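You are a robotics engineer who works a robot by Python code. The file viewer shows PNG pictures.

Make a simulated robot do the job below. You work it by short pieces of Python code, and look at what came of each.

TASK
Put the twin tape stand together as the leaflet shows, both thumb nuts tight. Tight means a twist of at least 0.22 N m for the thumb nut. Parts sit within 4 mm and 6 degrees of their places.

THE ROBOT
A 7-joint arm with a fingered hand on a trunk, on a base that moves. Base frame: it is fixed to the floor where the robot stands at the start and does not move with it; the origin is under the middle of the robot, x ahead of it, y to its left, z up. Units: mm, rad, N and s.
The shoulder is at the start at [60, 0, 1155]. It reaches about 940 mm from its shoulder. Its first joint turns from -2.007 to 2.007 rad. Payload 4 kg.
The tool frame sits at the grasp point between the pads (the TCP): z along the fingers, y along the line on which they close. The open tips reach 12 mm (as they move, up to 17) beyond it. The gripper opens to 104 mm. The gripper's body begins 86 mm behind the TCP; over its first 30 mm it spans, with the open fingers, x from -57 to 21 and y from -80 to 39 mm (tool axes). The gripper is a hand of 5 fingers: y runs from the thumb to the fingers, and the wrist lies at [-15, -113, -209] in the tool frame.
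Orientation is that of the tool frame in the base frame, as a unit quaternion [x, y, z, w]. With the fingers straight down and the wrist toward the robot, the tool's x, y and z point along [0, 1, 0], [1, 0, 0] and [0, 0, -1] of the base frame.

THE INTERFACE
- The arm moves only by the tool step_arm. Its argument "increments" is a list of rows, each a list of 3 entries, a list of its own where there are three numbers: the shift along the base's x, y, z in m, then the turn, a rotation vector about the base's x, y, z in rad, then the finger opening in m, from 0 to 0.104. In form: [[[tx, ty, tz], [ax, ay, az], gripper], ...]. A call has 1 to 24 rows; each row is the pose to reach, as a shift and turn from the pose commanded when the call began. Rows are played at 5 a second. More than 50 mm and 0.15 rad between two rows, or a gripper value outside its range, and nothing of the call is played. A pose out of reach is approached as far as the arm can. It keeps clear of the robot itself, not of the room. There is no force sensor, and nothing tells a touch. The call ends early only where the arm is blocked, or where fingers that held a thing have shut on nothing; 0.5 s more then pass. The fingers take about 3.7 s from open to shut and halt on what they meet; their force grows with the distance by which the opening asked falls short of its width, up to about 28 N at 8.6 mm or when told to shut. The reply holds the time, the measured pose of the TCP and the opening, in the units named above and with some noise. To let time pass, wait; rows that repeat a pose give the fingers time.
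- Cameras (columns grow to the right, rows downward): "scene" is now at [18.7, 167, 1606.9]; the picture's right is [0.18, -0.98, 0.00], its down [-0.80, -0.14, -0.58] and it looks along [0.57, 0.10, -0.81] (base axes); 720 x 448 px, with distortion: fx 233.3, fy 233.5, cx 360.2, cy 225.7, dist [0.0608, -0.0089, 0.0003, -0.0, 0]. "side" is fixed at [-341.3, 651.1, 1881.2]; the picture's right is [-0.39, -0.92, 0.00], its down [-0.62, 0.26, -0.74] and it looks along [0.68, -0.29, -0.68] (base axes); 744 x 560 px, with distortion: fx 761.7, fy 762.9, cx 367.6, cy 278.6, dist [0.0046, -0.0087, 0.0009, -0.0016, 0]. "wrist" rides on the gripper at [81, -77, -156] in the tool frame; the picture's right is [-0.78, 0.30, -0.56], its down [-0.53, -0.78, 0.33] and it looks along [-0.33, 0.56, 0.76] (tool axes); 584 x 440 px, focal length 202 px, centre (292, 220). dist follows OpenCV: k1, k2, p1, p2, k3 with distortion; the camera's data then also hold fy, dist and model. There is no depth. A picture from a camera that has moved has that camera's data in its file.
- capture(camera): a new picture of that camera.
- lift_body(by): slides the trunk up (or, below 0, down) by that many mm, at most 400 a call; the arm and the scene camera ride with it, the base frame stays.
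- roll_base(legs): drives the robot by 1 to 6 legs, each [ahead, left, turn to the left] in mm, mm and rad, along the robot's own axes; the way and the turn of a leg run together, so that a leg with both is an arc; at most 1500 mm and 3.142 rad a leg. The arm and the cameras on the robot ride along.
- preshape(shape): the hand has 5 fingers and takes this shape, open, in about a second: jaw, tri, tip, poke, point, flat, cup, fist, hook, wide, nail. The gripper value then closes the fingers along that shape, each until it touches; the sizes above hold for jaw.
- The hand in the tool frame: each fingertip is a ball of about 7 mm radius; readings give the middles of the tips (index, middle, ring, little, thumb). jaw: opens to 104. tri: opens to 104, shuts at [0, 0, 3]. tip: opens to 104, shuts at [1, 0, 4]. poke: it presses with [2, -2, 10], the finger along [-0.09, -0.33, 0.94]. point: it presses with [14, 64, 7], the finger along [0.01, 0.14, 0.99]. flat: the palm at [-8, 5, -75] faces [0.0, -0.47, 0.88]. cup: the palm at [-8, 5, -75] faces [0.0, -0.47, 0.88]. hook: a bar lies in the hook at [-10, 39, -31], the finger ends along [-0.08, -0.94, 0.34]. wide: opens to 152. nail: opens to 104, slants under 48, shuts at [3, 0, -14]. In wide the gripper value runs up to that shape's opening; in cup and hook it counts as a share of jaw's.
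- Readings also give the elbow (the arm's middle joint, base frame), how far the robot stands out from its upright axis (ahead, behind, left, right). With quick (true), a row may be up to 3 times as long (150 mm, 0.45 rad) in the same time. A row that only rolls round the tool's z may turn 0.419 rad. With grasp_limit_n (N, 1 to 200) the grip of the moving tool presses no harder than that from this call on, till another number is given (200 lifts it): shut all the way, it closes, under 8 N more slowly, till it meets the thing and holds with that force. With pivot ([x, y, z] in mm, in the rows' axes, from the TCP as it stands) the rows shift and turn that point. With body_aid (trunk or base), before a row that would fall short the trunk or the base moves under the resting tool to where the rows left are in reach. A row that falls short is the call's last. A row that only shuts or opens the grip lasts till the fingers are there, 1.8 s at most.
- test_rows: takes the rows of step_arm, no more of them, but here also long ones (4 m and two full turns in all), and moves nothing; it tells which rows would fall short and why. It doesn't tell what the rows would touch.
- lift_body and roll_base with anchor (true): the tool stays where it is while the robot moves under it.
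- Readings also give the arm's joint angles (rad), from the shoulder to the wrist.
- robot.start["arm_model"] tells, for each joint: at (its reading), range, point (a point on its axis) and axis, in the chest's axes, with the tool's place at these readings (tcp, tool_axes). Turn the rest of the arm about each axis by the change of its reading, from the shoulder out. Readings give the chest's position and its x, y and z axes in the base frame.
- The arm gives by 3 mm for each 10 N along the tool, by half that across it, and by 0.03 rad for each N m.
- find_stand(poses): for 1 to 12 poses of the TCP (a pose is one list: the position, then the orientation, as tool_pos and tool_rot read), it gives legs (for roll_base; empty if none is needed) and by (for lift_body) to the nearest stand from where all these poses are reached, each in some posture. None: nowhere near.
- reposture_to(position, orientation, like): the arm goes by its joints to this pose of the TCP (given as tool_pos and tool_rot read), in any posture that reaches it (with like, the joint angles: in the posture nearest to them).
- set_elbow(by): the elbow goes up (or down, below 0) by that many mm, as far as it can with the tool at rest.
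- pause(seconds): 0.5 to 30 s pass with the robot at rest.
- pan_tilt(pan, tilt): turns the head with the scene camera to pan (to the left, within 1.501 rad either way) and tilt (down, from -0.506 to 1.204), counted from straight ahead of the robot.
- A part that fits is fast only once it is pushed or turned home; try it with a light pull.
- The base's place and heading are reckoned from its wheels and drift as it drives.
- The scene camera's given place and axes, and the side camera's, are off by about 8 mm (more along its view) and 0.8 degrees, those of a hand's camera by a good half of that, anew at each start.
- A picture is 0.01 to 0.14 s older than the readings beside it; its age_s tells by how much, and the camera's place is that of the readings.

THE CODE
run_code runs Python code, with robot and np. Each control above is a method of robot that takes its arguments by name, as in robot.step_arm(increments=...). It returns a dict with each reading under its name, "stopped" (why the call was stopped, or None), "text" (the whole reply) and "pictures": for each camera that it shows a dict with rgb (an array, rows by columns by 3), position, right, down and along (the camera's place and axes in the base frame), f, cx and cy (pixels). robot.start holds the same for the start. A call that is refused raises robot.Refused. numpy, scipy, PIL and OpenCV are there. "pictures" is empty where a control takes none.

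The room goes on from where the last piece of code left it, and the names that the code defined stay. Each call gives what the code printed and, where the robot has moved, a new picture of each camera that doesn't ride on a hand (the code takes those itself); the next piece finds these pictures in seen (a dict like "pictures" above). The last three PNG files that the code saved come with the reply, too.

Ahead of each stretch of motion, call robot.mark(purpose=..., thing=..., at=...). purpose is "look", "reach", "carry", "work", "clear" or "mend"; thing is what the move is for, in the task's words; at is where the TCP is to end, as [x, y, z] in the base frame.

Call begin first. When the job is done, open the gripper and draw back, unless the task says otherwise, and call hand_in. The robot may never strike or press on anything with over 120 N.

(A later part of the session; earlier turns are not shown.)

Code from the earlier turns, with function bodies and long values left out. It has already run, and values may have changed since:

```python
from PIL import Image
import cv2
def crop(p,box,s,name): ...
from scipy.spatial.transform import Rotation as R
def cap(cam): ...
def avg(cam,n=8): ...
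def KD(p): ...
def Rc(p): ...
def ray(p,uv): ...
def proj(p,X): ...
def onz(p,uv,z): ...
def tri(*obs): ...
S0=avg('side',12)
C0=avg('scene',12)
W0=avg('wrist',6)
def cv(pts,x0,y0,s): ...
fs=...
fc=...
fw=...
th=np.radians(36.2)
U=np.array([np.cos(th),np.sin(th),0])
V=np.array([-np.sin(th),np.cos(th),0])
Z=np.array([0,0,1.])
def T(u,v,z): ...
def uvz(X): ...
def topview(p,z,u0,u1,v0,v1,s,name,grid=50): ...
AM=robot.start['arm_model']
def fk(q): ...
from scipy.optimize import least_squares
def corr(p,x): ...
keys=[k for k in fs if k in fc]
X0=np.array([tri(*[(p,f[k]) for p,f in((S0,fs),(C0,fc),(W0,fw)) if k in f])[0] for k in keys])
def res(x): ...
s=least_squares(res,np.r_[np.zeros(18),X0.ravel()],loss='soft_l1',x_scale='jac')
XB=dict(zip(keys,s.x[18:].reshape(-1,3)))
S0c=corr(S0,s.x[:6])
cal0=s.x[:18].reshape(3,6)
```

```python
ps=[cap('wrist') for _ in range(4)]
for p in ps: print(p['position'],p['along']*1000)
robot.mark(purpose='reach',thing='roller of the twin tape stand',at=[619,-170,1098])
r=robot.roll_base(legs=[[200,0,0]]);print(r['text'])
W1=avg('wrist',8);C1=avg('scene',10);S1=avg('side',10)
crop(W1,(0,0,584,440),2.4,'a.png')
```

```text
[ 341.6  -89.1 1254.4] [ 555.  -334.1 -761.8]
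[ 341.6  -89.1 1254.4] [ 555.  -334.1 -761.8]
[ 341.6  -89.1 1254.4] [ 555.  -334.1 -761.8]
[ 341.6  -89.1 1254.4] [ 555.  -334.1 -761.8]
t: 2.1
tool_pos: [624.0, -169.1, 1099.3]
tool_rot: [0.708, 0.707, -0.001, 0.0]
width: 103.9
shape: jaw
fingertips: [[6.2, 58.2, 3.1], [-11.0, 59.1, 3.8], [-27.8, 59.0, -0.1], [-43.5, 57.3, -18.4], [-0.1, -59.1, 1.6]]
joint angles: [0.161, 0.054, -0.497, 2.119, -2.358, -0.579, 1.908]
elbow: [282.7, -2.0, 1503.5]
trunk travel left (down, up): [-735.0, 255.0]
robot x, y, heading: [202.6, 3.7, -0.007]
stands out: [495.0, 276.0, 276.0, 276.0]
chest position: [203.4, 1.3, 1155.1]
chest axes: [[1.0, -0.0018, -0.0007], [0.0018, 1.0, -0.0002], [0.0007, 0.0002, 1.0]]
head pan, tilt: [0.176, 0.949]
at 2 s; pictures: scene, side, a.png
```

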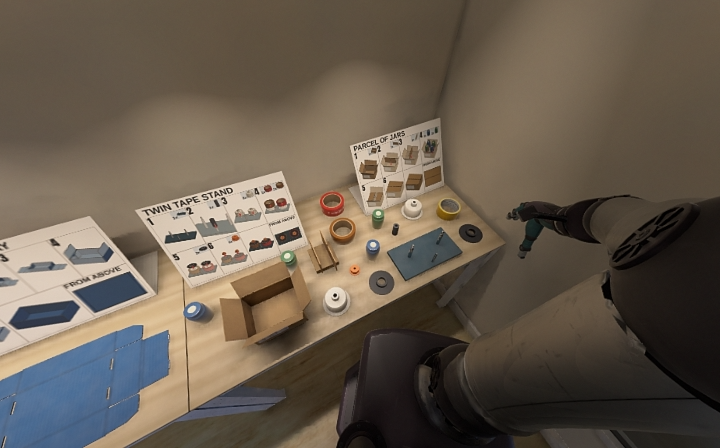

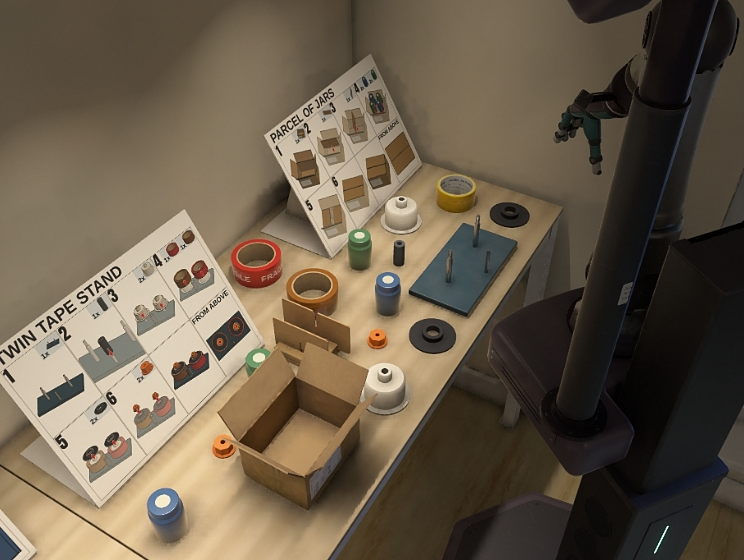

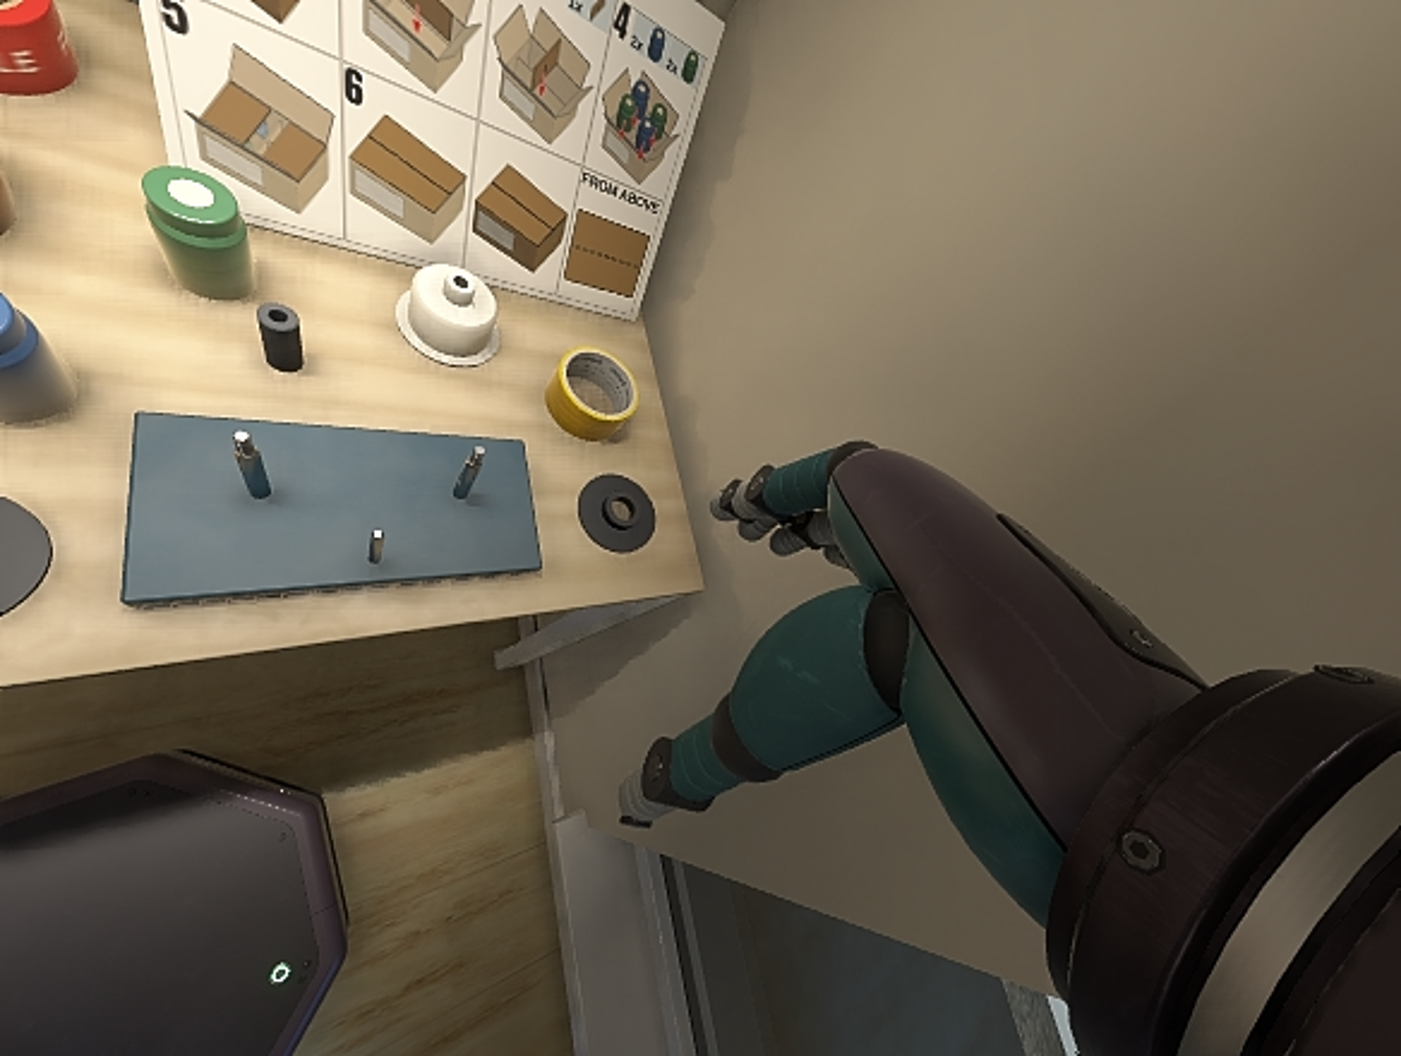

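```python
for _ in range(3):
    p=cap('wrist');print(p['position'],p['along']*1000)
print(W1['position'],C1['position'],C1['along']*1000, robot.capture(camera='wrist').keys())
R0=R.from_quat([.70711,.70711,0,0]).as_matrix()
CT_p=R0.T@(W0['position']-np.array(robot.start['tool_pos'])); CT_R=Rc(W0)@R0
print(CT_p,CT_R*1000)
def orth(M):
    u,_,v=np.linalg.svd(M);return u@v
def toolof(p):
    Rt=orth(Rc(p).T@CT_R);return p['position']-Rt@CT_p,Rt
print(toolof(p)[0],toolof(p)[1]*1000)
def ori(psi,lean=None):
    a=np.radians(psi);y=U*np.cos(a)+V*np.sin(a);z=-Z;M=np.c_[np.cross(y,z),y,z]
    return M if lean is None else M@R.from_rotvec(np.radians(lean)).as_matrix()
def yawof(M): return np.degrees(np.arctan2(M[:,1]@V,M[:,1]@U))
def tr(poses,w=.05):
    p0,M0=toolof(cap('wrist'));rows=[[list((np.array(p)-p0)/1000),list(R.from_matrix(M@M0.T).as_rotvec()),w] for p,M in poses]
    print(robot.test_rows(increments=rows)['text'])
tr([(T(690,-357,930),ori(-60)),(T(690,-357,848),ori(-60)),(T(690,-357,980),ori(-60)),(T(512,-411,980),ori(-60)),(T(512,-411,864),ori(-60)),(T(537,-33,950),ori(0)),(T(537,-33,835),ori(0)),(T(568,-345,960),ori(0)),(T(568,-345,850),ori(0)),(T(757,-485,835),ori(0)),(T(568,-477,850),ori(0)),(T(933,-183,830),ori(0)),(T(552,-630,815),ori(-20)),(T(614,-138,900),ori(0)),(T(710,206,1000),ori(80,[0,10,0])),(T(710,206,815),ori(80,[0,10,0]))])
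for v in(-345,-477):
    tr([(T(568,v,900),ori(a)) for a in (0,50,100,130,100,60,30,0,-30,-60,-90,-120,-150,-180,-210)])
```

```text
[ 546.   -89.  1253.7] [ 553.6 -334.6 -762.6]
[ 546.   -89.  1253.7] [ 553.6 -334.6 -762.6]
[ 546.   -89.  1253.7] [ 553.6 -334.6 -762.6]
[ 546.   -89.  1253.7] [ 222.9  167.6 1606.9] [ 573.3  101.5 -813. ] dict_keys(['stopped', 'text', 'taken', 'pictures'])
[  80.9  -77.1 -156. ] [[-775.1  298.2 -557.1]
 [-536.3 -776.6  330.4]
 [-334.1  555.   761.8]]
[ 622.77 -169.85 1097.51] [[    4.13   999.99     0.05]
 [  999.99    -4.13     2.37]
 [    2.37     0.04 -1000.  ]]
Traceback (most recent call last):
  File "code7", line 20, in <module>
    tr([(T(690,-357,930),ori(-60)),(T(690,-357,848),ori(-60)),(T(690,-357,980),ori(-60)),(T(512,-411,980),ori(-60)),(T(512,-411,864),ori(-60)),(T(537,-33,950),ori(0)),(T(537,-33,835),ori(0)),(T(568,-345,960),ori(0)),(T(568,-345,850),ori(0)),(T(757,-485,835),ori(0)),(T(568,-477,850),ori(0)),(T(933,-183,830),ori(0)),(T(552,-630,815),ori(-20)),(T(614,-138,900),ori(0)),(T(710,206,1000),ori(80,[0,10,0])),(T(710,206,815),ori(80,[0,10,0]))])
    ~~^^^^^^^^^^^^^^^^^^^^^^^^^^^^^^^^^^^^^^^^^^^^^^^^^^^^^^^^^^^^^^^^^^^^^^^^^^^^^^^^^^^^^^^^^^^^^^^^^^^^^^^^^^^^^^^^^^^^^^^^^^^^^^^^^^^^^^^^^^^^^^^^^^^^^^^^^^^^^^^^^^^^^^^^^^^^^^^^^^^^^^^^^^^^^^^^^^^^^^^^^^^^^^^^^^^^^^^^^^^^^^^^^^^^^^^^^^^^^^^^^^^^^^^^^^^^^^^^^^^^^^^^^^^^^^^^^^^^^^^^^^^^^^^^^^^^^^^^^^^^^^^^^^^^^^^^^^^^^^^^^^^^^^^^^^^^^^^^^^^^^^^^^^^^^^^^^^^^^^^^^^^^^^^^^^^^^^^^^^^^^^^^^^^^^^^^^^^^^^^^^^^^^^^^^^^^^^^^^^^^^^^^^^^^^^^^
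  File "code7", line 19, in tr
    print(robot.test_rows(increments=rows)['text'])
          ~~~~~~~~~~~~~~~^^^^^^^^^^^^^^^^^
Refused: row 15 goes too far
at 2 s; pictures: scene, side
```

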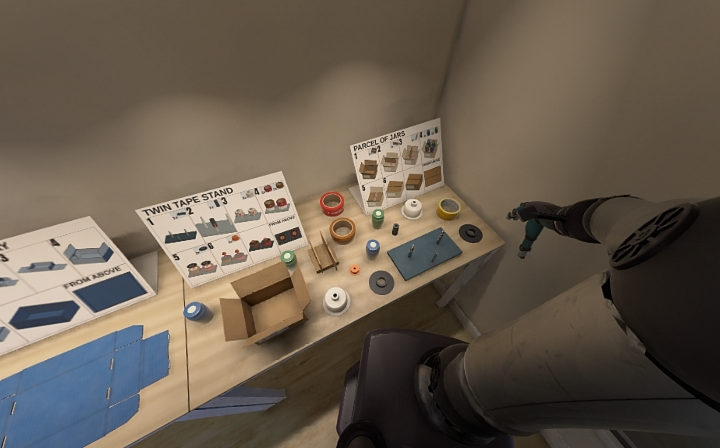

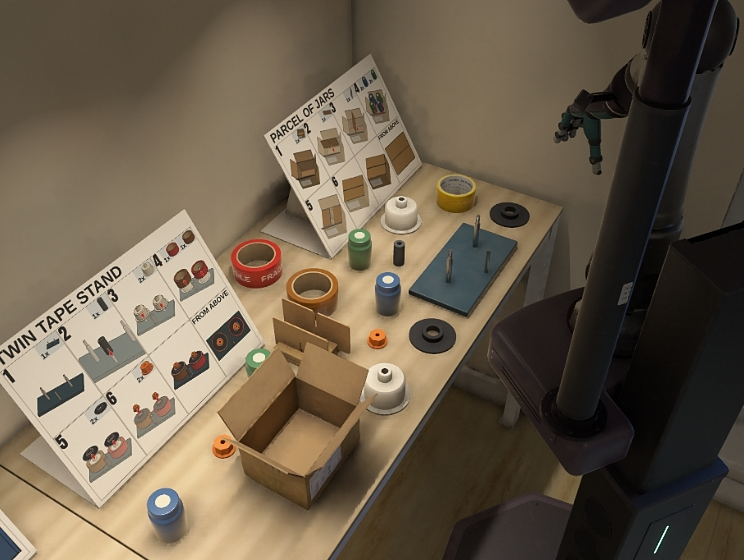

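```python
CT_p=np.array([81.,-77,-156]);CT_R=orth(CT_R)
tr([(T(690,-357,930),ori(-60)),(T(690,-357,848),ori(-60)),(T(690,-357,980),ori(-60)),(T(512,-411,980),ori(-60)),(T(512,-411,864),ori(-60)),(T(537,-33,950),ori(0)),(T(537,-33,835),ori(0)),(T(568,-345,960),ori(0)),(T(568,-345,850),ori(0)),(T(757,-485,835),ori(0)),(T(568,-477,850),ori(0))])
tr([(T(933,-183,830),ori(0)),(T(552,-630,815),ori(-20)),(T(614,-138,900),ori(0)),(T(710,206,1000),ori(80,[0,10,0])),(T(710,206,815),ori(80,[0,10,0]))])
print(uvz(ori(80,[0,10,0])[:,2]))
for v in(-345,-477):
    tr([(T(568,v,900),ori(a)) for a in (0,30,60,80,100,120,140,160)])
    tr([(T(568,v,900),ori(a)) for a in (0,50,60,30,0,-30,-60,-90,-120,-150,-180,-210)])
```

```text
would fall short: row 6, 7, 8, 9, 10, 11 (row 6: the arm would meet the robot's body; short by 150.0 mm and 0.419 rad; another posture of the arm reaches the last pose; with body_aid the robot looks for a place from which the rows are in reach)
fingertips at the last pose, as now bent (base frame): [[783.0, -10.0, 849.0], [793.0, -23.0, 848.0], [803.0, -36.0, 852.0], [811.0, -50.0, 871.0], [692.0, -84.0, 850.0]]
every row is in reach
fingertips at the last pose, as now bent (base frame): [[419.0, 635.0, 815.0], [433.0, 644.0, 811.0], [449.0, 651.0, 812.0], [466.0, 658.0, 828.0], [476.0, 533.0, 815.0]]
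[-0.17  0.03 -0.98]
every row is in reach
fingertips at the last pose, as now bent (base frame): [[607.0, 36.0, 899.0], [602.0, 52.0, 898.0], [597.0, 68.0, 902.0], [595.0, 83.0, 921.0], [718.0, 74.0, 900.0]]
every row is in reach
fingertips at the last pose, as now bent (base frame): [[604.0, 45.0, 899.0], [601.0, 62.0, 898.0], [600.0, 79.0, 902.0], [600.0, 94.0, 921.0], [720.0, 64.0, 900.0]]
every row is in reach
fingertips at the last pose, as now bent (base frame): [[685.0, -71.0, 899.0], [680.0, -55.0, 898.0], [675.0, -38.0, 902.0], [673.0, -24.0, 921.0], [796.0, -32.0, 900.0]]
every row is in reach
fingertips at the last pose, as now bent (base frame): [[682.0, -61.0, 899.0], [679.0, -44.0, 898.0], [678.0, -27.0, 902.0], [678.0, -12.0, 921.0], [798.0, -42.0, 900.0]]
at 2 s; pictures: scene, side
```

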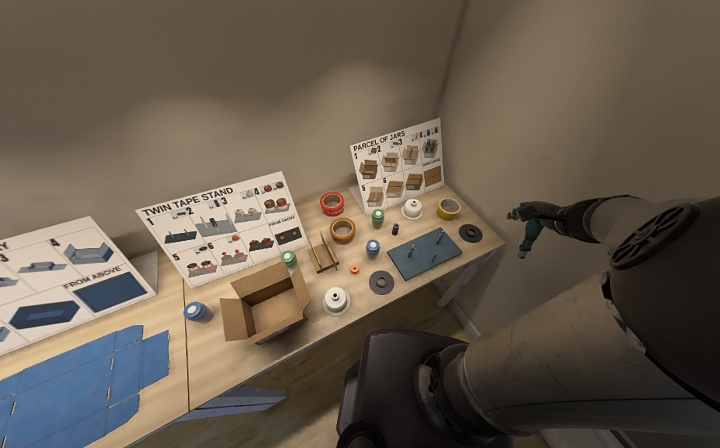

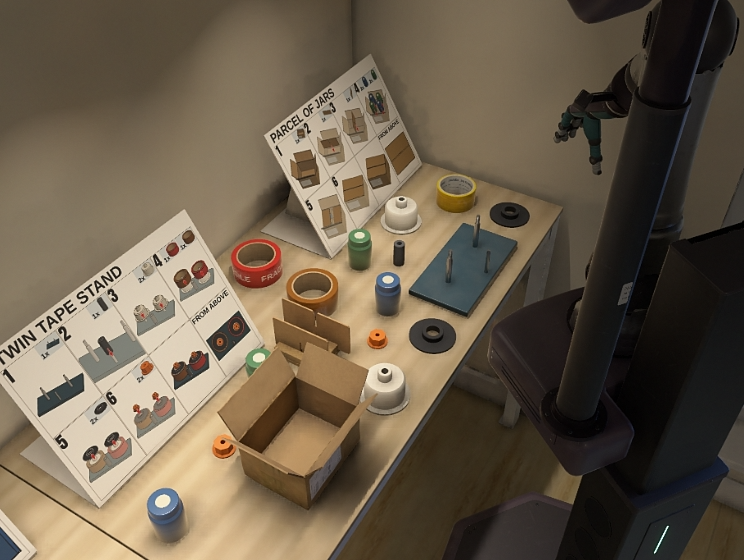

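```python
from scipy.spatial.transform import Slerp
from scipy.ndimage import gaussian_filter1d, map_coordinates, gaussian_filter
cmd=dict(zip(('p','M'),toolof(cap('wrist'))));cmd['w']=104.
def plan(wps,v=42,om=.13,blend=.8,nmin=2,start=None):
    st=start or cmd
    Ps=[st['p']];Ms=[st['M']];Ws=[st['w']]
    for w in wps:
        Ps.append(np.array(w[0],float));Ms.append(w[1] if len(w)>1 and w[1] is not None else Ms[-1]);Ws.append(w[2] if len(w)>2 and w[2] is not None else Ws[-1])
    Rs=R.from_matrix(Ms);Ps=np.array(Ps)
    c=np.maximum(np.linalg.norm(np.diff(Ps,axis=0),axis=1)/v,(Rs[1:]*Rs[:-1].inv()).magnitude()/om)+1e-3
    s=np.r_[0,np.cumsum(c)];N=800;ss=np.linspace(0,s[-1],N)
    q=Slerp(s,Rs)(np.clip(ss,0,s[-1])).as_quat()
    for i in range(1,N):
        if q[i]@q[i-1]<0:q[i]*=-1
    D=np.c_[np.array([np.interp(ss,s,Ps[:,k]) for k in range(3)]).T,q,np.interp(ss,s,Ws)]
    if len(wps)>1 and blend>0:
        E=np.r_[2*D[0]-D[:0:-1],D,2*D[-1]-D[-2::-1]]
        D=gaussian_filter1d(E,min(blend*.6/s[-1]*N,N/5),axis=0)[N-1:2*N-1]
    n=max(nmin,int(np.ceil(s[-1]+2)));t=np.linspace(0,n,2001);ra=min(2,n/2)
    vel=np.minimum(1,np.minimum(t,n-t)/ra);f=np.r_[0,np.cumsum((vel[1:]+vel[:-1])/2)];f/=f[-1]
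    sk=np.interp(np.arange(1,n+1),t,f)*s[-1]
    O=np.array([np.interp(sk,ss,D[:,k]) for k in range(8)]).T
    return [(o[:3],R.from_quat(o[3:7]).as_matrix(),float(np.clip(o[7],min(Ws),max(Ws)))) for o in O]
def rows_of(path): return [[[float(a) for a in (p-cmd['p'])/1000],[float(a) for a in R.from_matrix(M@cmd['M'].T).as_rotvec()],round(w/1000,5)] for p,M,w in path]
LOG=[]
def state(r=None):
    p,M=toolof(cap('wrist'))
    print('tcp',uvz(p),'yaw %.1f'%yawof(M),'| off cmd',uvz(p-cmd['p']),'rot(deg)',uvz(np.degrees(R.from_matrix(M@cmd['M'].T).as_rotvec())),*( ['| w',r['width'],'t',r['t'],'stopped',r['stopped']] if r else []))
    return p,M
def play(path,test=True,**kw):
    global last
    for i in range(0,len(path),24):
        ch=path[i:i+24];rows=rows_of(ch)
        if test:
            t=robot.test_rows(increments=rows)['text']
            if not t.startswith('every row'): raise Exception('NOT PLAYED: '+t)
        last=r=robot.step_arm(increments=rows,**kw)
        cmd['p'],cmd['M'],cmd['w']=ch[-1];LOG.append((dict(cmd),{k:v for k,v in r.items() if k!='pictures'}))
        if r['stopped']: print(r['text']);state(r);raise Exception('stopped')
    state(r);return r
def go(wps,v=42,om=.13,blend=.8,nmin=2,**kw): return play(plan(wps,v,om,blend,nmin),**kw)
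def grip(w,n=1,**kw):
    r=play([(cmd['p'],cmd['M'],w)]*n,test=False,**kw);print(r['fingertips']);return r
robot.mark(purpose='reach',thing='roller',at=list(T(690,-357,848)))
r=robot.preshape(shape='tri');print(r['fingertips'])
r=go([(T(690,-357,965),ori(-60),65),(T(690,-357,925),None,56)]);print(r['text'],r['pictures'].keys())
W2=avg('wrist',8);S2=avg('side',6)
crop(W2,(0,0,584,440),2.4,'a.png');crop(S2,(300,0,600,330),4,'b.png')
```

```text
[[8.4, 58.3, 3.9], [-9.8, 59.2, 4.5], [-24.7, -8.5, -51.5], [-35.3, -9.1, -55.2], [-0.1, -59.1, 1.6]]
tcp [ 690.27 -357.41  925.04] yaw -59.7 | off cmd [ 0.27 -0.41  0.04] rot(deg) [-0.19  0.15  0.31] | w 56.2 t 7.0 stopped None
t: 7.0
tool_pos: [768.0, 119.8, 925.8]
tool_rot: [0.836, 0.549, -0.002, 0.001]
width: 56.2
shape: tri
fingertips: [[7.7, 34.0, 4.7], [-9.3, 35.2, 4.7], [-24.0, -6.7, -55.0], [-37.1, -7.8, -61.7], [0.3, -35.9, 3.3]]
joint angles: [-1.18, 1.133, -1.141, 1.852, -1.819, -0.428, 2.985]
elbow: [388.0, 294.5, 1304.6]
joints allow a turn about the tool's z of: [0.0, 0.0]
trunk travel left (down, up): [-735.0, 255.0]
robot x, y, heading: [202.7, 3.7, -0.007]
stands out: [626.0, 276.0, 378.0, 276.0]
chest position: [205.4, 4.3, 1156.6]
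chest axes: [[1.0, -0.0018, -0.0013], [0.0018, 1.0, -0.0018], [0.0013, 0.0018, 1.0]]
head pan, tilt: [0.176, 0.949] dict_keys([])
at 7 s; pictures: scene, side, a.png, b.png
```

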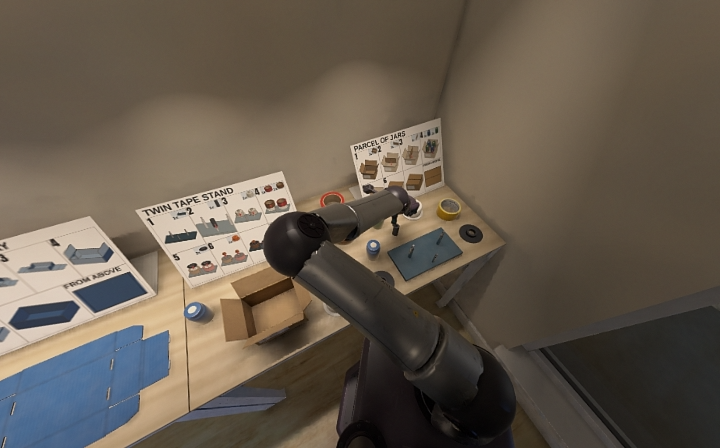

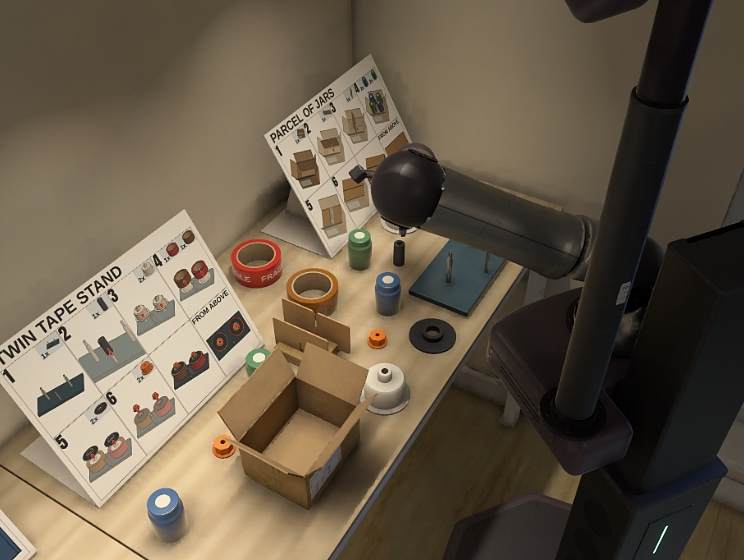

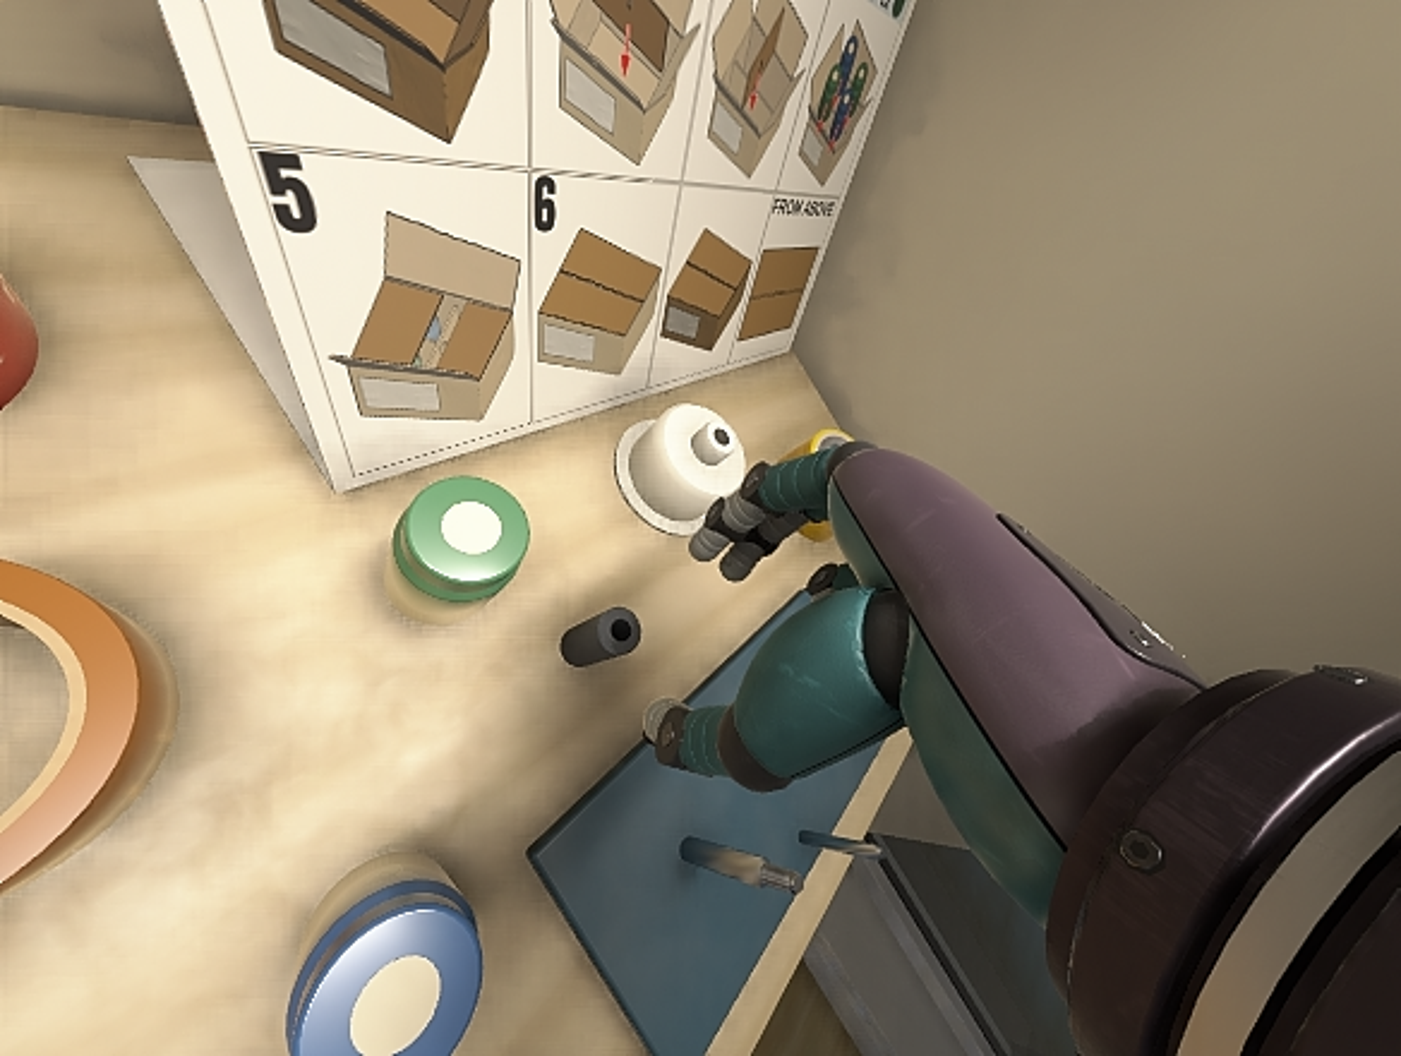

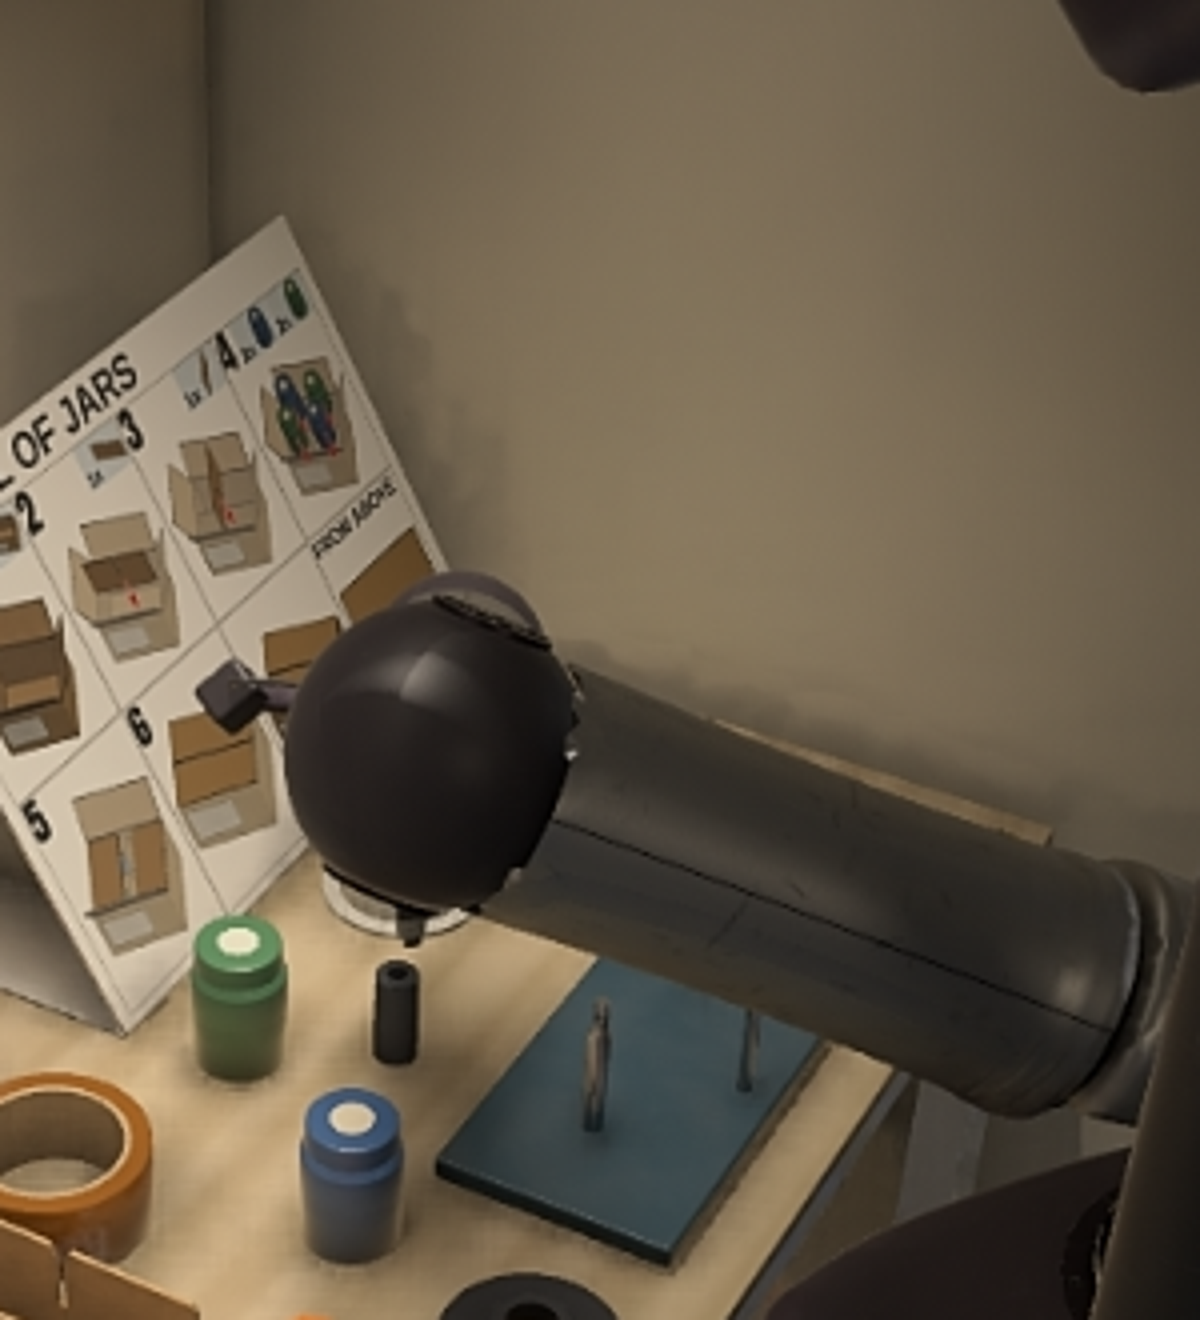

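```python
def tiles(items,name,cols=3,size=460):
    ims=[]
    for p,c,h in items:
        a=p['rgb'] if isinstance(p,dict) else p;s=size/(2*h)
        ims.append(cv2.warpAffine(a,np.array([[s,0,size/2-s*c[0]],[0,s,size/2-s*c[1]]]),(size,size),flags=cv2.INTER_CUBIC))
    while len(ims)%cols: ims.append(ims[0]*0)
    Image.fromarray(np.vstack([np.hstack(ims[i:i+cols]) for i in range(0,len(ims),cols)])).save(name)
tiles([(W2,(310,360),32),(W2,(350,352),22),(W2,(250,265),22),(W2,(283,195),32),(W1,(105,195),20),(W1,(117,140),20),(W1,(187,130),26),(W1,(257,213),22),(W0,(42,96),22)],'a.png')
```

```text
at 7 s; pictures: a.png
```

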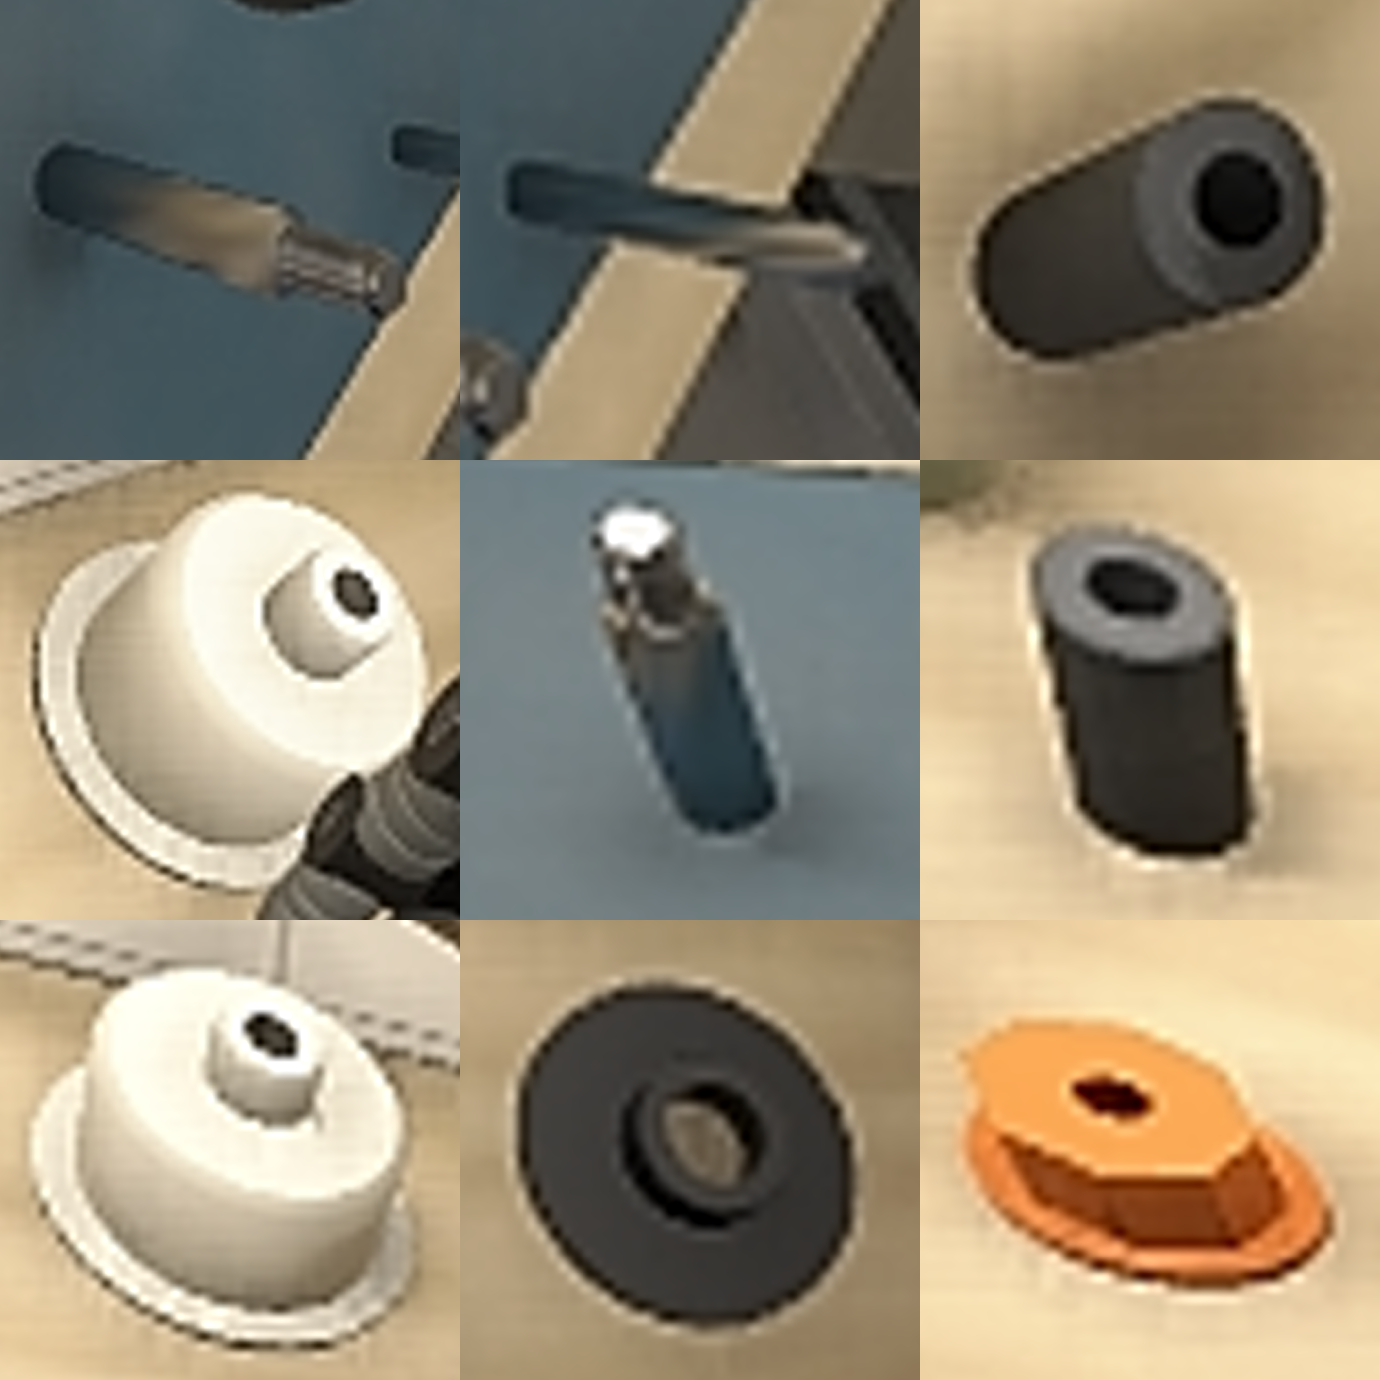

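```python
BT=np.array([U,V,Z])
Pm={'zt':800.5,'pl.u':559.5,'pl.v':-410.4,'pl.a':.011,'pl.L':128.5,'pl.W':64.5,'pl.H':16,
's.r':6,'s.h1':66,'s.r2':4,'s.h2':84,'p.r':4,'p.h':58,'r.r':11,'r.h':58,'r.ri':5,
'h.rf':44,'h.hf':3,'h.rb':36,'h.hb':50,'h.rs':12,'h.hs':66,'h.ri':6.5,
'd.r':45,'d.h':3,'d.rb':20,'d.hb':17,'d.ri':13.5,'j.r':21,'j.h':79.5,'j.rd':11.5,
'n.rf':19,'n.hf':3,'n.ro':16.5,'n.h':21,'n.ri':4.5,'t.r':50,'t.h':48,'t.ri':38,'t.rc':41,'b.r':52,'b.h':48,'wf':0.}
def setinst(k,u,v,z=0,a=0,b=0,c=0):
    for n,x in zip('uvzabc',(u,v,z,a,b,c)):Pm[k+'.'+n]=float(x)
INST={}
def inst(k,kind,u,v,z=0,ref='table',c=0): INST[k]=(kind,ref);setinst(k,u,v,z,c=c)
for k,kind,src,ref in(('sL','sp','sLt','plate'),('sR','sp','sRt','plate'),('pin','pin','pt','plate'),('ro','roller','ro','table'),('h1','hub','h1','table'),('h2','hub','h2','table'),('d1','disc','d1','table'),('d2','disc','d2','table'),('jb','jar','jb','table'),('jg','jar','jg','table'),('jb2','jar','jb2','table'),('red','red','red','table'),('brown','brown','brown','table'),('n1','nut','n1','table')):
    inst(k,kind,*uvz(XB[src])[:2],ref=ref)
inst('n2','nut',710.3,205.7)
for c,x in zip(('side','scene','wrist'),cal0):
    for i in range(6):Pm[f'{c}.{i}']=x[i]
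for i in range(3):Pm[f'odo.{i}']=0.
def shape(kind,P):
    # cylinders (r,z0,z1,flags t=top b=bottom s=silhouette), circles (r,z)
    if kind=='sp':return [(P['s.r'],0,P['s.h1'],'bs'),(P['s.r2'],P['s.h1'],P['s.h2'],'ts')],[]
    if kind=='pin':return [(P['p.r'],0,P['p.h'],'tbs')],[]
    if kind=='roller':return [(P['r.r'],0,P['r.h'],'tbs')],[(P['r.ri'],P['r.h'])]
    if kind=='hub':return [(P['h.rf'],0,P['h.hf'],'t'),(P['h.rb'],P['h.hf'],P['h.hb'],'fbs'),(P['h.rs'],P['h.hb'],P['h.hs'],'bs')],[(P['h.ri'],P['h.hs'])]
    if kind=='disc':return [(P['d.r'],0,P['d.h'],'fb'),(P['d.rb'],P['d.h'],P['d.hb'],'nb')],[(P['d.ri'],P['d.hb'])]
    if kind=='jar':return [(P['j.r']+1,0,P['j.h'],'')],[(P['j.rd'],P['j.h'])]
    if kind=='nut':return [(P['n.rf'],0,P['n.hf'],'fb'),(P['n.ro']*.92,P['n.hf'],P['n.h'],'')],[(P['n.ri'],P['n.h'])]
    if kind=='red':return [(P['t.r'],0,P['t.h'],'ts')],[(P['t.ri'],P['t.h']),(P['t.rc'],P['t.h'])]
    if kind=='brown':return [(P['b.r'],0,P['b.h'],'ts')],[(P['t.ri'],P['b.h']),(P['t.rc'],P['b.h'])]
def rv(x): return cv2.Rodrigues(np.array(x,float))[0]
VIEWS={}
def view(name,pic,cam,objs,pre=False,mask=None):
    v=dict(name=name,pic=pic,cam=cam,objs=list(objs),pre=pre,mask=mask,im=gaussian_filter(pic['rgb'].astype(float),(.5,.5,0)),R=orth(Rc(pic))@BT.T,p=BT@pic['position'])
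    if cam=='wrist':
        p,M=toolof(pic);v['tool']=(BT@p,BT@M)
    for i in range(6):Pm[f'{name}.{i}']=0.
    VIEWS[name]=v;return v
def camof(v,P):
    c=np.array([P[f"{v['cam']}.{i}"]+P[f"{v['name']}.{i}"] for i in range(6)])
    Rm=rv(c[3:])@v['R'];p=v['p']+v['R'].T@c[:3]
    if v['pre']:
        Q=rv([0,0,P['odo.2']]);p=Q@p+[P['odo.0'],P['odo.1'],0];Rm=Rm@Q.T
    return p,Rm
def pj(v,P,X,cam=None):
    p,Rm=cam or camof(v,P);c=(np.atleast_2d(X)-p)@Rm.T;zz=np.maximum(c[:,2],1);x=c[:,0]/zz;y=c[:,1]/zz;q=v['pic']
    if 'dist' in q:
        k1,k2,p1,p2,_=q['dist'];r2=x*x+y*y;g=1+k1*r2+k2*r2*r2;x,y=x*g+2*p1*x*y+p2*(r2+2*x*x),y*g+p1*(r2+2*y*y)+2*p2*x*y
    df=P['wf'] if v['cam']=='wrist' else 0
    return np.c_[(q['f']+df)*x+q['cx']-.5,(q.get('fy',q['f'])+df)*y+q['cy']-.5]
FL=np.diag([1.,-1,-1])
def poseof(k,v,P):
    if k=='pl':return np.array([P['pl.u'],P['pl.v'],P['zt']]),rv([0,0,P['pl.a']])
    kind,ref=INST[k];o=np.array([P[k+'.u'],P[k+'.v'],P[k+'.z']]);M=rv([P[k+'.a'],P[k+'.b'],0]);Cz=rv([0,0,P[k+'.c']])
    if ref=='tool':
        tp,tM=v['tool'];return tp+tM@o,tM@M@FL@Cz
    return o+[0,0,P['zt']+(P['pl.H'] if ref=='plate' else 0)],M@Cz
NA=48;ANG=np.arange(NA)*2*np.pi/NA;CS=np.c_[np.cos(ANG),np.sin(ANG),0*ANG];TG=np.c_[-np.sin(ANG),np.cos(ANG),0*ANG]
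def samples(k,v,P,cp):
    o,M=poseof(k,v,P);c=M.T@(cp-o);X=[];Tn=[]
    if k=='pl':
        W_,L_,H_=P['pl.W'],P['pl.L'],P['pl.H'];t=np.linspace(-.92,.92,30)[:,None]
        for n,e,d,l in(([1,0,0],[0,1,0],W_,L_),([-1,0,0],[0,1,0],W_,L_),([0,1,0],[1,0,0],L_,W_),([0,-1,0],[1,0,0],L_,W_)):
            n=np.array(n);e=np.array(e);X.append(n*d+t*e*l+Z*(0 if (v['p']-[560,-410,0])@n>(64 if n[0] else 128) else H_));Tn.append(e+0*t)
    else:
        cy,ci=shape(INST[k][0],P);ph=np.arctan2(c[1],c[0]);Q=rv([0,0,ph]);cs=CS@Q.T;tg=TG@Q.T;near=CS[:,0]>.15;far=CS[:,0]<-.05
        for r,z0,z1,fl in cy:
            st=1 if r>15 else 2 if r>8 else 3
            for f,z,m in(('t',z1,ANG>-1),('f',z1,far),('n',z1,near),('b',z0,near)):
                if f in fl:X.append((cs*r+Z*z)[m][::st]);Tn.append(tg[m][::st])
            if 's' in fl:
                al=np.arccos(min(.999,r/np.hypot(c[0],c[1])));t=np.linspace(.08,.92,12 if z1-z0>30 else 4)[:,None]
                for sg in(1,-1):X.append(r*np.array([np.cos(ph+sg*al),np.sin(ph+sg*al),0])+Z*(z0+t*(z1-z0)));Tn.append(Z+0*t)
        for r,z in ci:
            st=1 if r>15 else 2;X.append((cs*r+Z*z)[::st]);Tn.append(tg[::st])
        if INST[k][0]=='nut':
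            a=np.arange(9)*np.pi/4+np.pi/8;Vx=np.c_[np.cos(a),np.sin(a),0*a]*P['n.ro']+Z*P['n.h'];t=np.linspace(.15,.85,5)[:,None]
            for i in range(8):e=Vx[i+1]-Vx[i];X.append(Vx[i]+t*e);Tn.append(e/np.linalg.norm(e)+0*t)
    return np.vstack(X)@M.T+o,np.vstack(Tn)@M.T
def visible(X,v,P,cp,own):
    ok=np.ones(len(X),bool)
    for k in v['objs']:
        if k=='pl':continue
        o,M=poseof(k,v,P);x=(X-o)@M;d=(cp-o)@M-x;m=-.25 if k==own else 1.
        for r,z0,z1,_ in shape(INST[k][0],P)[0]:
            t0=np.clip((z0+.2-x[:,2])/d[:,2],0,1);t1=np.clip((z1-.2-x[:,2])/d[:,2],0,1)
            t=np.clip(-(x[:,:2]*d[:,:2]).sum(1)/(d[:,:2]**2).sum(1),t0,t1)
            ok&=~((t1>t0)&(np.linalg.norm(x[:,:2]+t[:,None]*d[:,:2],axis=1)<r+m))
    return ok
def measure(v,P,k,rng,thr=5):
    cam=camof(v,P);X,Tn=samples(k,v,P,cam[0]);a=pj(v,P,X,cam);t=pj(v,P,X+.1*Tn,cam)-a;t/=np.linalg.norm(t,axis=1)[:,None]+1e-12;n=np.c_[-t[:,1],t[:,0]]
    H,W=v['im'].shape[:2];ok=visible(X,v,P,cam[0],k)&(a[:,0]>3)&(a[:,0]<W-4)&(a[:,1]>3)&(a[:,1]<H-4)&((X-cam[0])@cam[1][2]>20)
    if v['mask'] is not None:
        ai=np.clip(np.round(a),0,[W-1,H-1]).astype(int);ok&=v['mask'][ai[:,1],ai[:,0]]==0
    vis=ok.copy()
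    s=np.arange(-rng-.6,rng+.61,.1);pts=np.clip(a,-50,2000)[:,None]+s[None,:,None]*n[:,None]
    pr=cv2.remap(v['im'].astype(np.float32),pts[...,0].astype(np.float32),pts[...,1].astype(np.float32),cv2.INTER_CUBIC)
    g=np.linalg.norm(gaussian_filter1d(pr,2,axis=1,order=1,mode='nearest'),axis=2)*10
    pk=np.zeros_like(g,bool);pk[:,6:-6]=(g[:,6:-6]>=g[:,5:-7])&(g[:,6:-6]>g[:,7:-5])
    sc=g*pk*np.exp(-.5*(s/(rng*.6))**2);i=sc.argmax(1);j=np.arange(len(i));ok&=(sc[j,i]>0)&(g[j,i]>thr)
    return dict(ok=ok,vis=vis,a=a,m=a+s[i][:,None]*n,n=n,w=np.clip(g[j,i]/35,.2,1))
def prior(k):
    a,_,b=k.partition('.')
    if k=='wf':return 0,.3
    if a in('side','scene','wrist'):return 0,[5,5,9,.009,.009,.009][int(b)]*(.55 if a=='wrist' else 1)
    if a=='odo':return 0,[3,3,.005][int(b)]
    if a in VIEWS:return 0,[.15,.15,.15,.0004,.0004,.0004][int(b)]
    return Pm[k],(.1 if b in('a','b','c') else 3)
def fit(names,free,rngs=(3,2,1.5),only=None,quiet=False,pri={}):
    for rng in rngs:
        obs=[(VIEWS[n],[(k,measure(VIEWS[n],Pm,k,rng)) for k in VIEWS[n]['objs'] if only is None or k in only]) for n in names]
        obs=[(v,[(k,m) for k,m in l if m['ok'].sum()>3]) for v,l in obs]
        pr=np.array([pri.get(k) or prior(k) for k in free])
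        def f(x):
            P=dict(Pm);P.update(zip(free,x));r=[]
            for v,l in obs:
                cam=camof(v,P)
                for k,m in l:
                    o=m['ok'];X=samples(k,v,P,cam[0])[0][o];r.append(((pj(v,P,X,cam)-m['m'][o])*m['n'][o]).sum(1)*m['w'][o])
            r=np.concatenate(r)/.3;r=np.sign(r)*np.sqrt(np.log1p(r*r))
            return np.r_[r*.6,(x-pr[:,0])/pr[:,1]]
        s=least_squares(f,[Pm[k] for k in free],x_scale='jac',max_nfev=12,ftol=1e-4);Pm.update(zip(free,s.x))
    sd=np.sqrt(np.diag(np.linalg.inv(s.jac.T@s.jac)))
    if not quiet:print('n',len(s.fun),'cost/n %.3f'%(2*s.cost/len(s.fun)),' '.join((f'{k}={Pm[k]:.2f}±{e:.2f}' if prior(k)[1]>.11 else f'{k}={np.degrees(Pm[k]):.2f}°±{np.degrees(e):.2f}') for k,e in zip(free,sd) if k.split('.')[0] not in VIEWS))
def overlay(name,box,s,out=None,rng=1.5):
    v=VIEWS[name];x0,y0,x1,y1=box
    im=cv2.warpAffine(v['pic']['rgb'],np.array([[s,0,-s*x0],[0,s,-s*y0]],float),(int((x1-x0)*s),int((y1-y0)*s)),flags=cv2.INTER_CUBIC)
    if v['mask'] is not None:
        mk=cv2.warpAffine(v['mask'],np.array([[s,0,-s*x0],[0,s,-s*y0]],float),im.shape[1::-1]);cv2.drawContours(im,cv2.findContours(mk,cv2.RETR_LIST,cv2.CHAIN_APPROX_SIMPLE)[0],-1,(90,90,255),1)
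    for k in v['objs']:
        m=measure(v,Pm,k,rng)
        for a,ok in zip(m['a'][m['vis']],m['ok'][m['vis']]):cv2.circle(im,tuple(np.round((a-[x0,y0])*s).astype(int).tolist()),2,(0,255,0) if ok else (255,0,255),-1)
    if out:Image.fromarray(im).save(out)
    return im
def handmask(tips):
    m=np.zeros((440,584),np.uint8)
    cv2.fillPoly(m,[np.int32(np.array([(825,445),(870,436),(950,465),(1060,530),(1210,675),(1401,655),(1401,1056),(1050,1056),(1040,930),(950,840),(900,735),(770,797),(715,760),(740,660),(800,590),(805,560)])/2.4)],1)
    v=dict(cam='wrist',pic=W0);c=np.array([Pm[f'wrist.{i}'] for i in range(6)]);cam=(CT_p+CT_R.T@c[:3],rv(c[3:])@CT_R)
    for i,t in enumerate(tips):
        t=np.array(t,float);a=pj(v,Pm,t,cam)[0];b=np.array((322,203) if i<4 else (308,308));e=(350,197) if i<4 else (320,300)
        cv2.line(m,tuple(np.round(a).astype(int).tolist()),tuple(b.tolist()),1,19 if i<4 else 25);cv2.line(m,tuple(b.tolist()),e,1,24)
    return m
def wview(name,objs,n=8):
    return view(name,avg('wrist',n),'wrist',objs,mask=handmask(last['fingertips']))
allo=['pl']+list(INST)
view('S0',S0,'side',allo);view('C0',C0,'scene',[k for k in allo if k not in('n2','sL','sR','pin')],pre=True);view('C1',C1,'scene',[k for k in allo if k not in('n2','sL','sR','pin')])
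wo=[k for k in allo if k not in('n2','jb2')]
view('W0',W0,'wrist',wo,pre=True,mask=handmask(robot.start['fingertips']));view('W1',W1,'wrist',wo,mask=handmask(robot.start['fingertips']));view('W2',W2,'wrist',wo,mask=handmask(last['fingertips']))
overlay('W1',(0,0,300,270),4.5,'a.png');overlay('W2',(100,150,400,440),4.5,'b.png');overlay('S0',(200,170,550,470),4,'c.png')
```

```text
at 7 s; pictures: a.png, b.png, c.png
```

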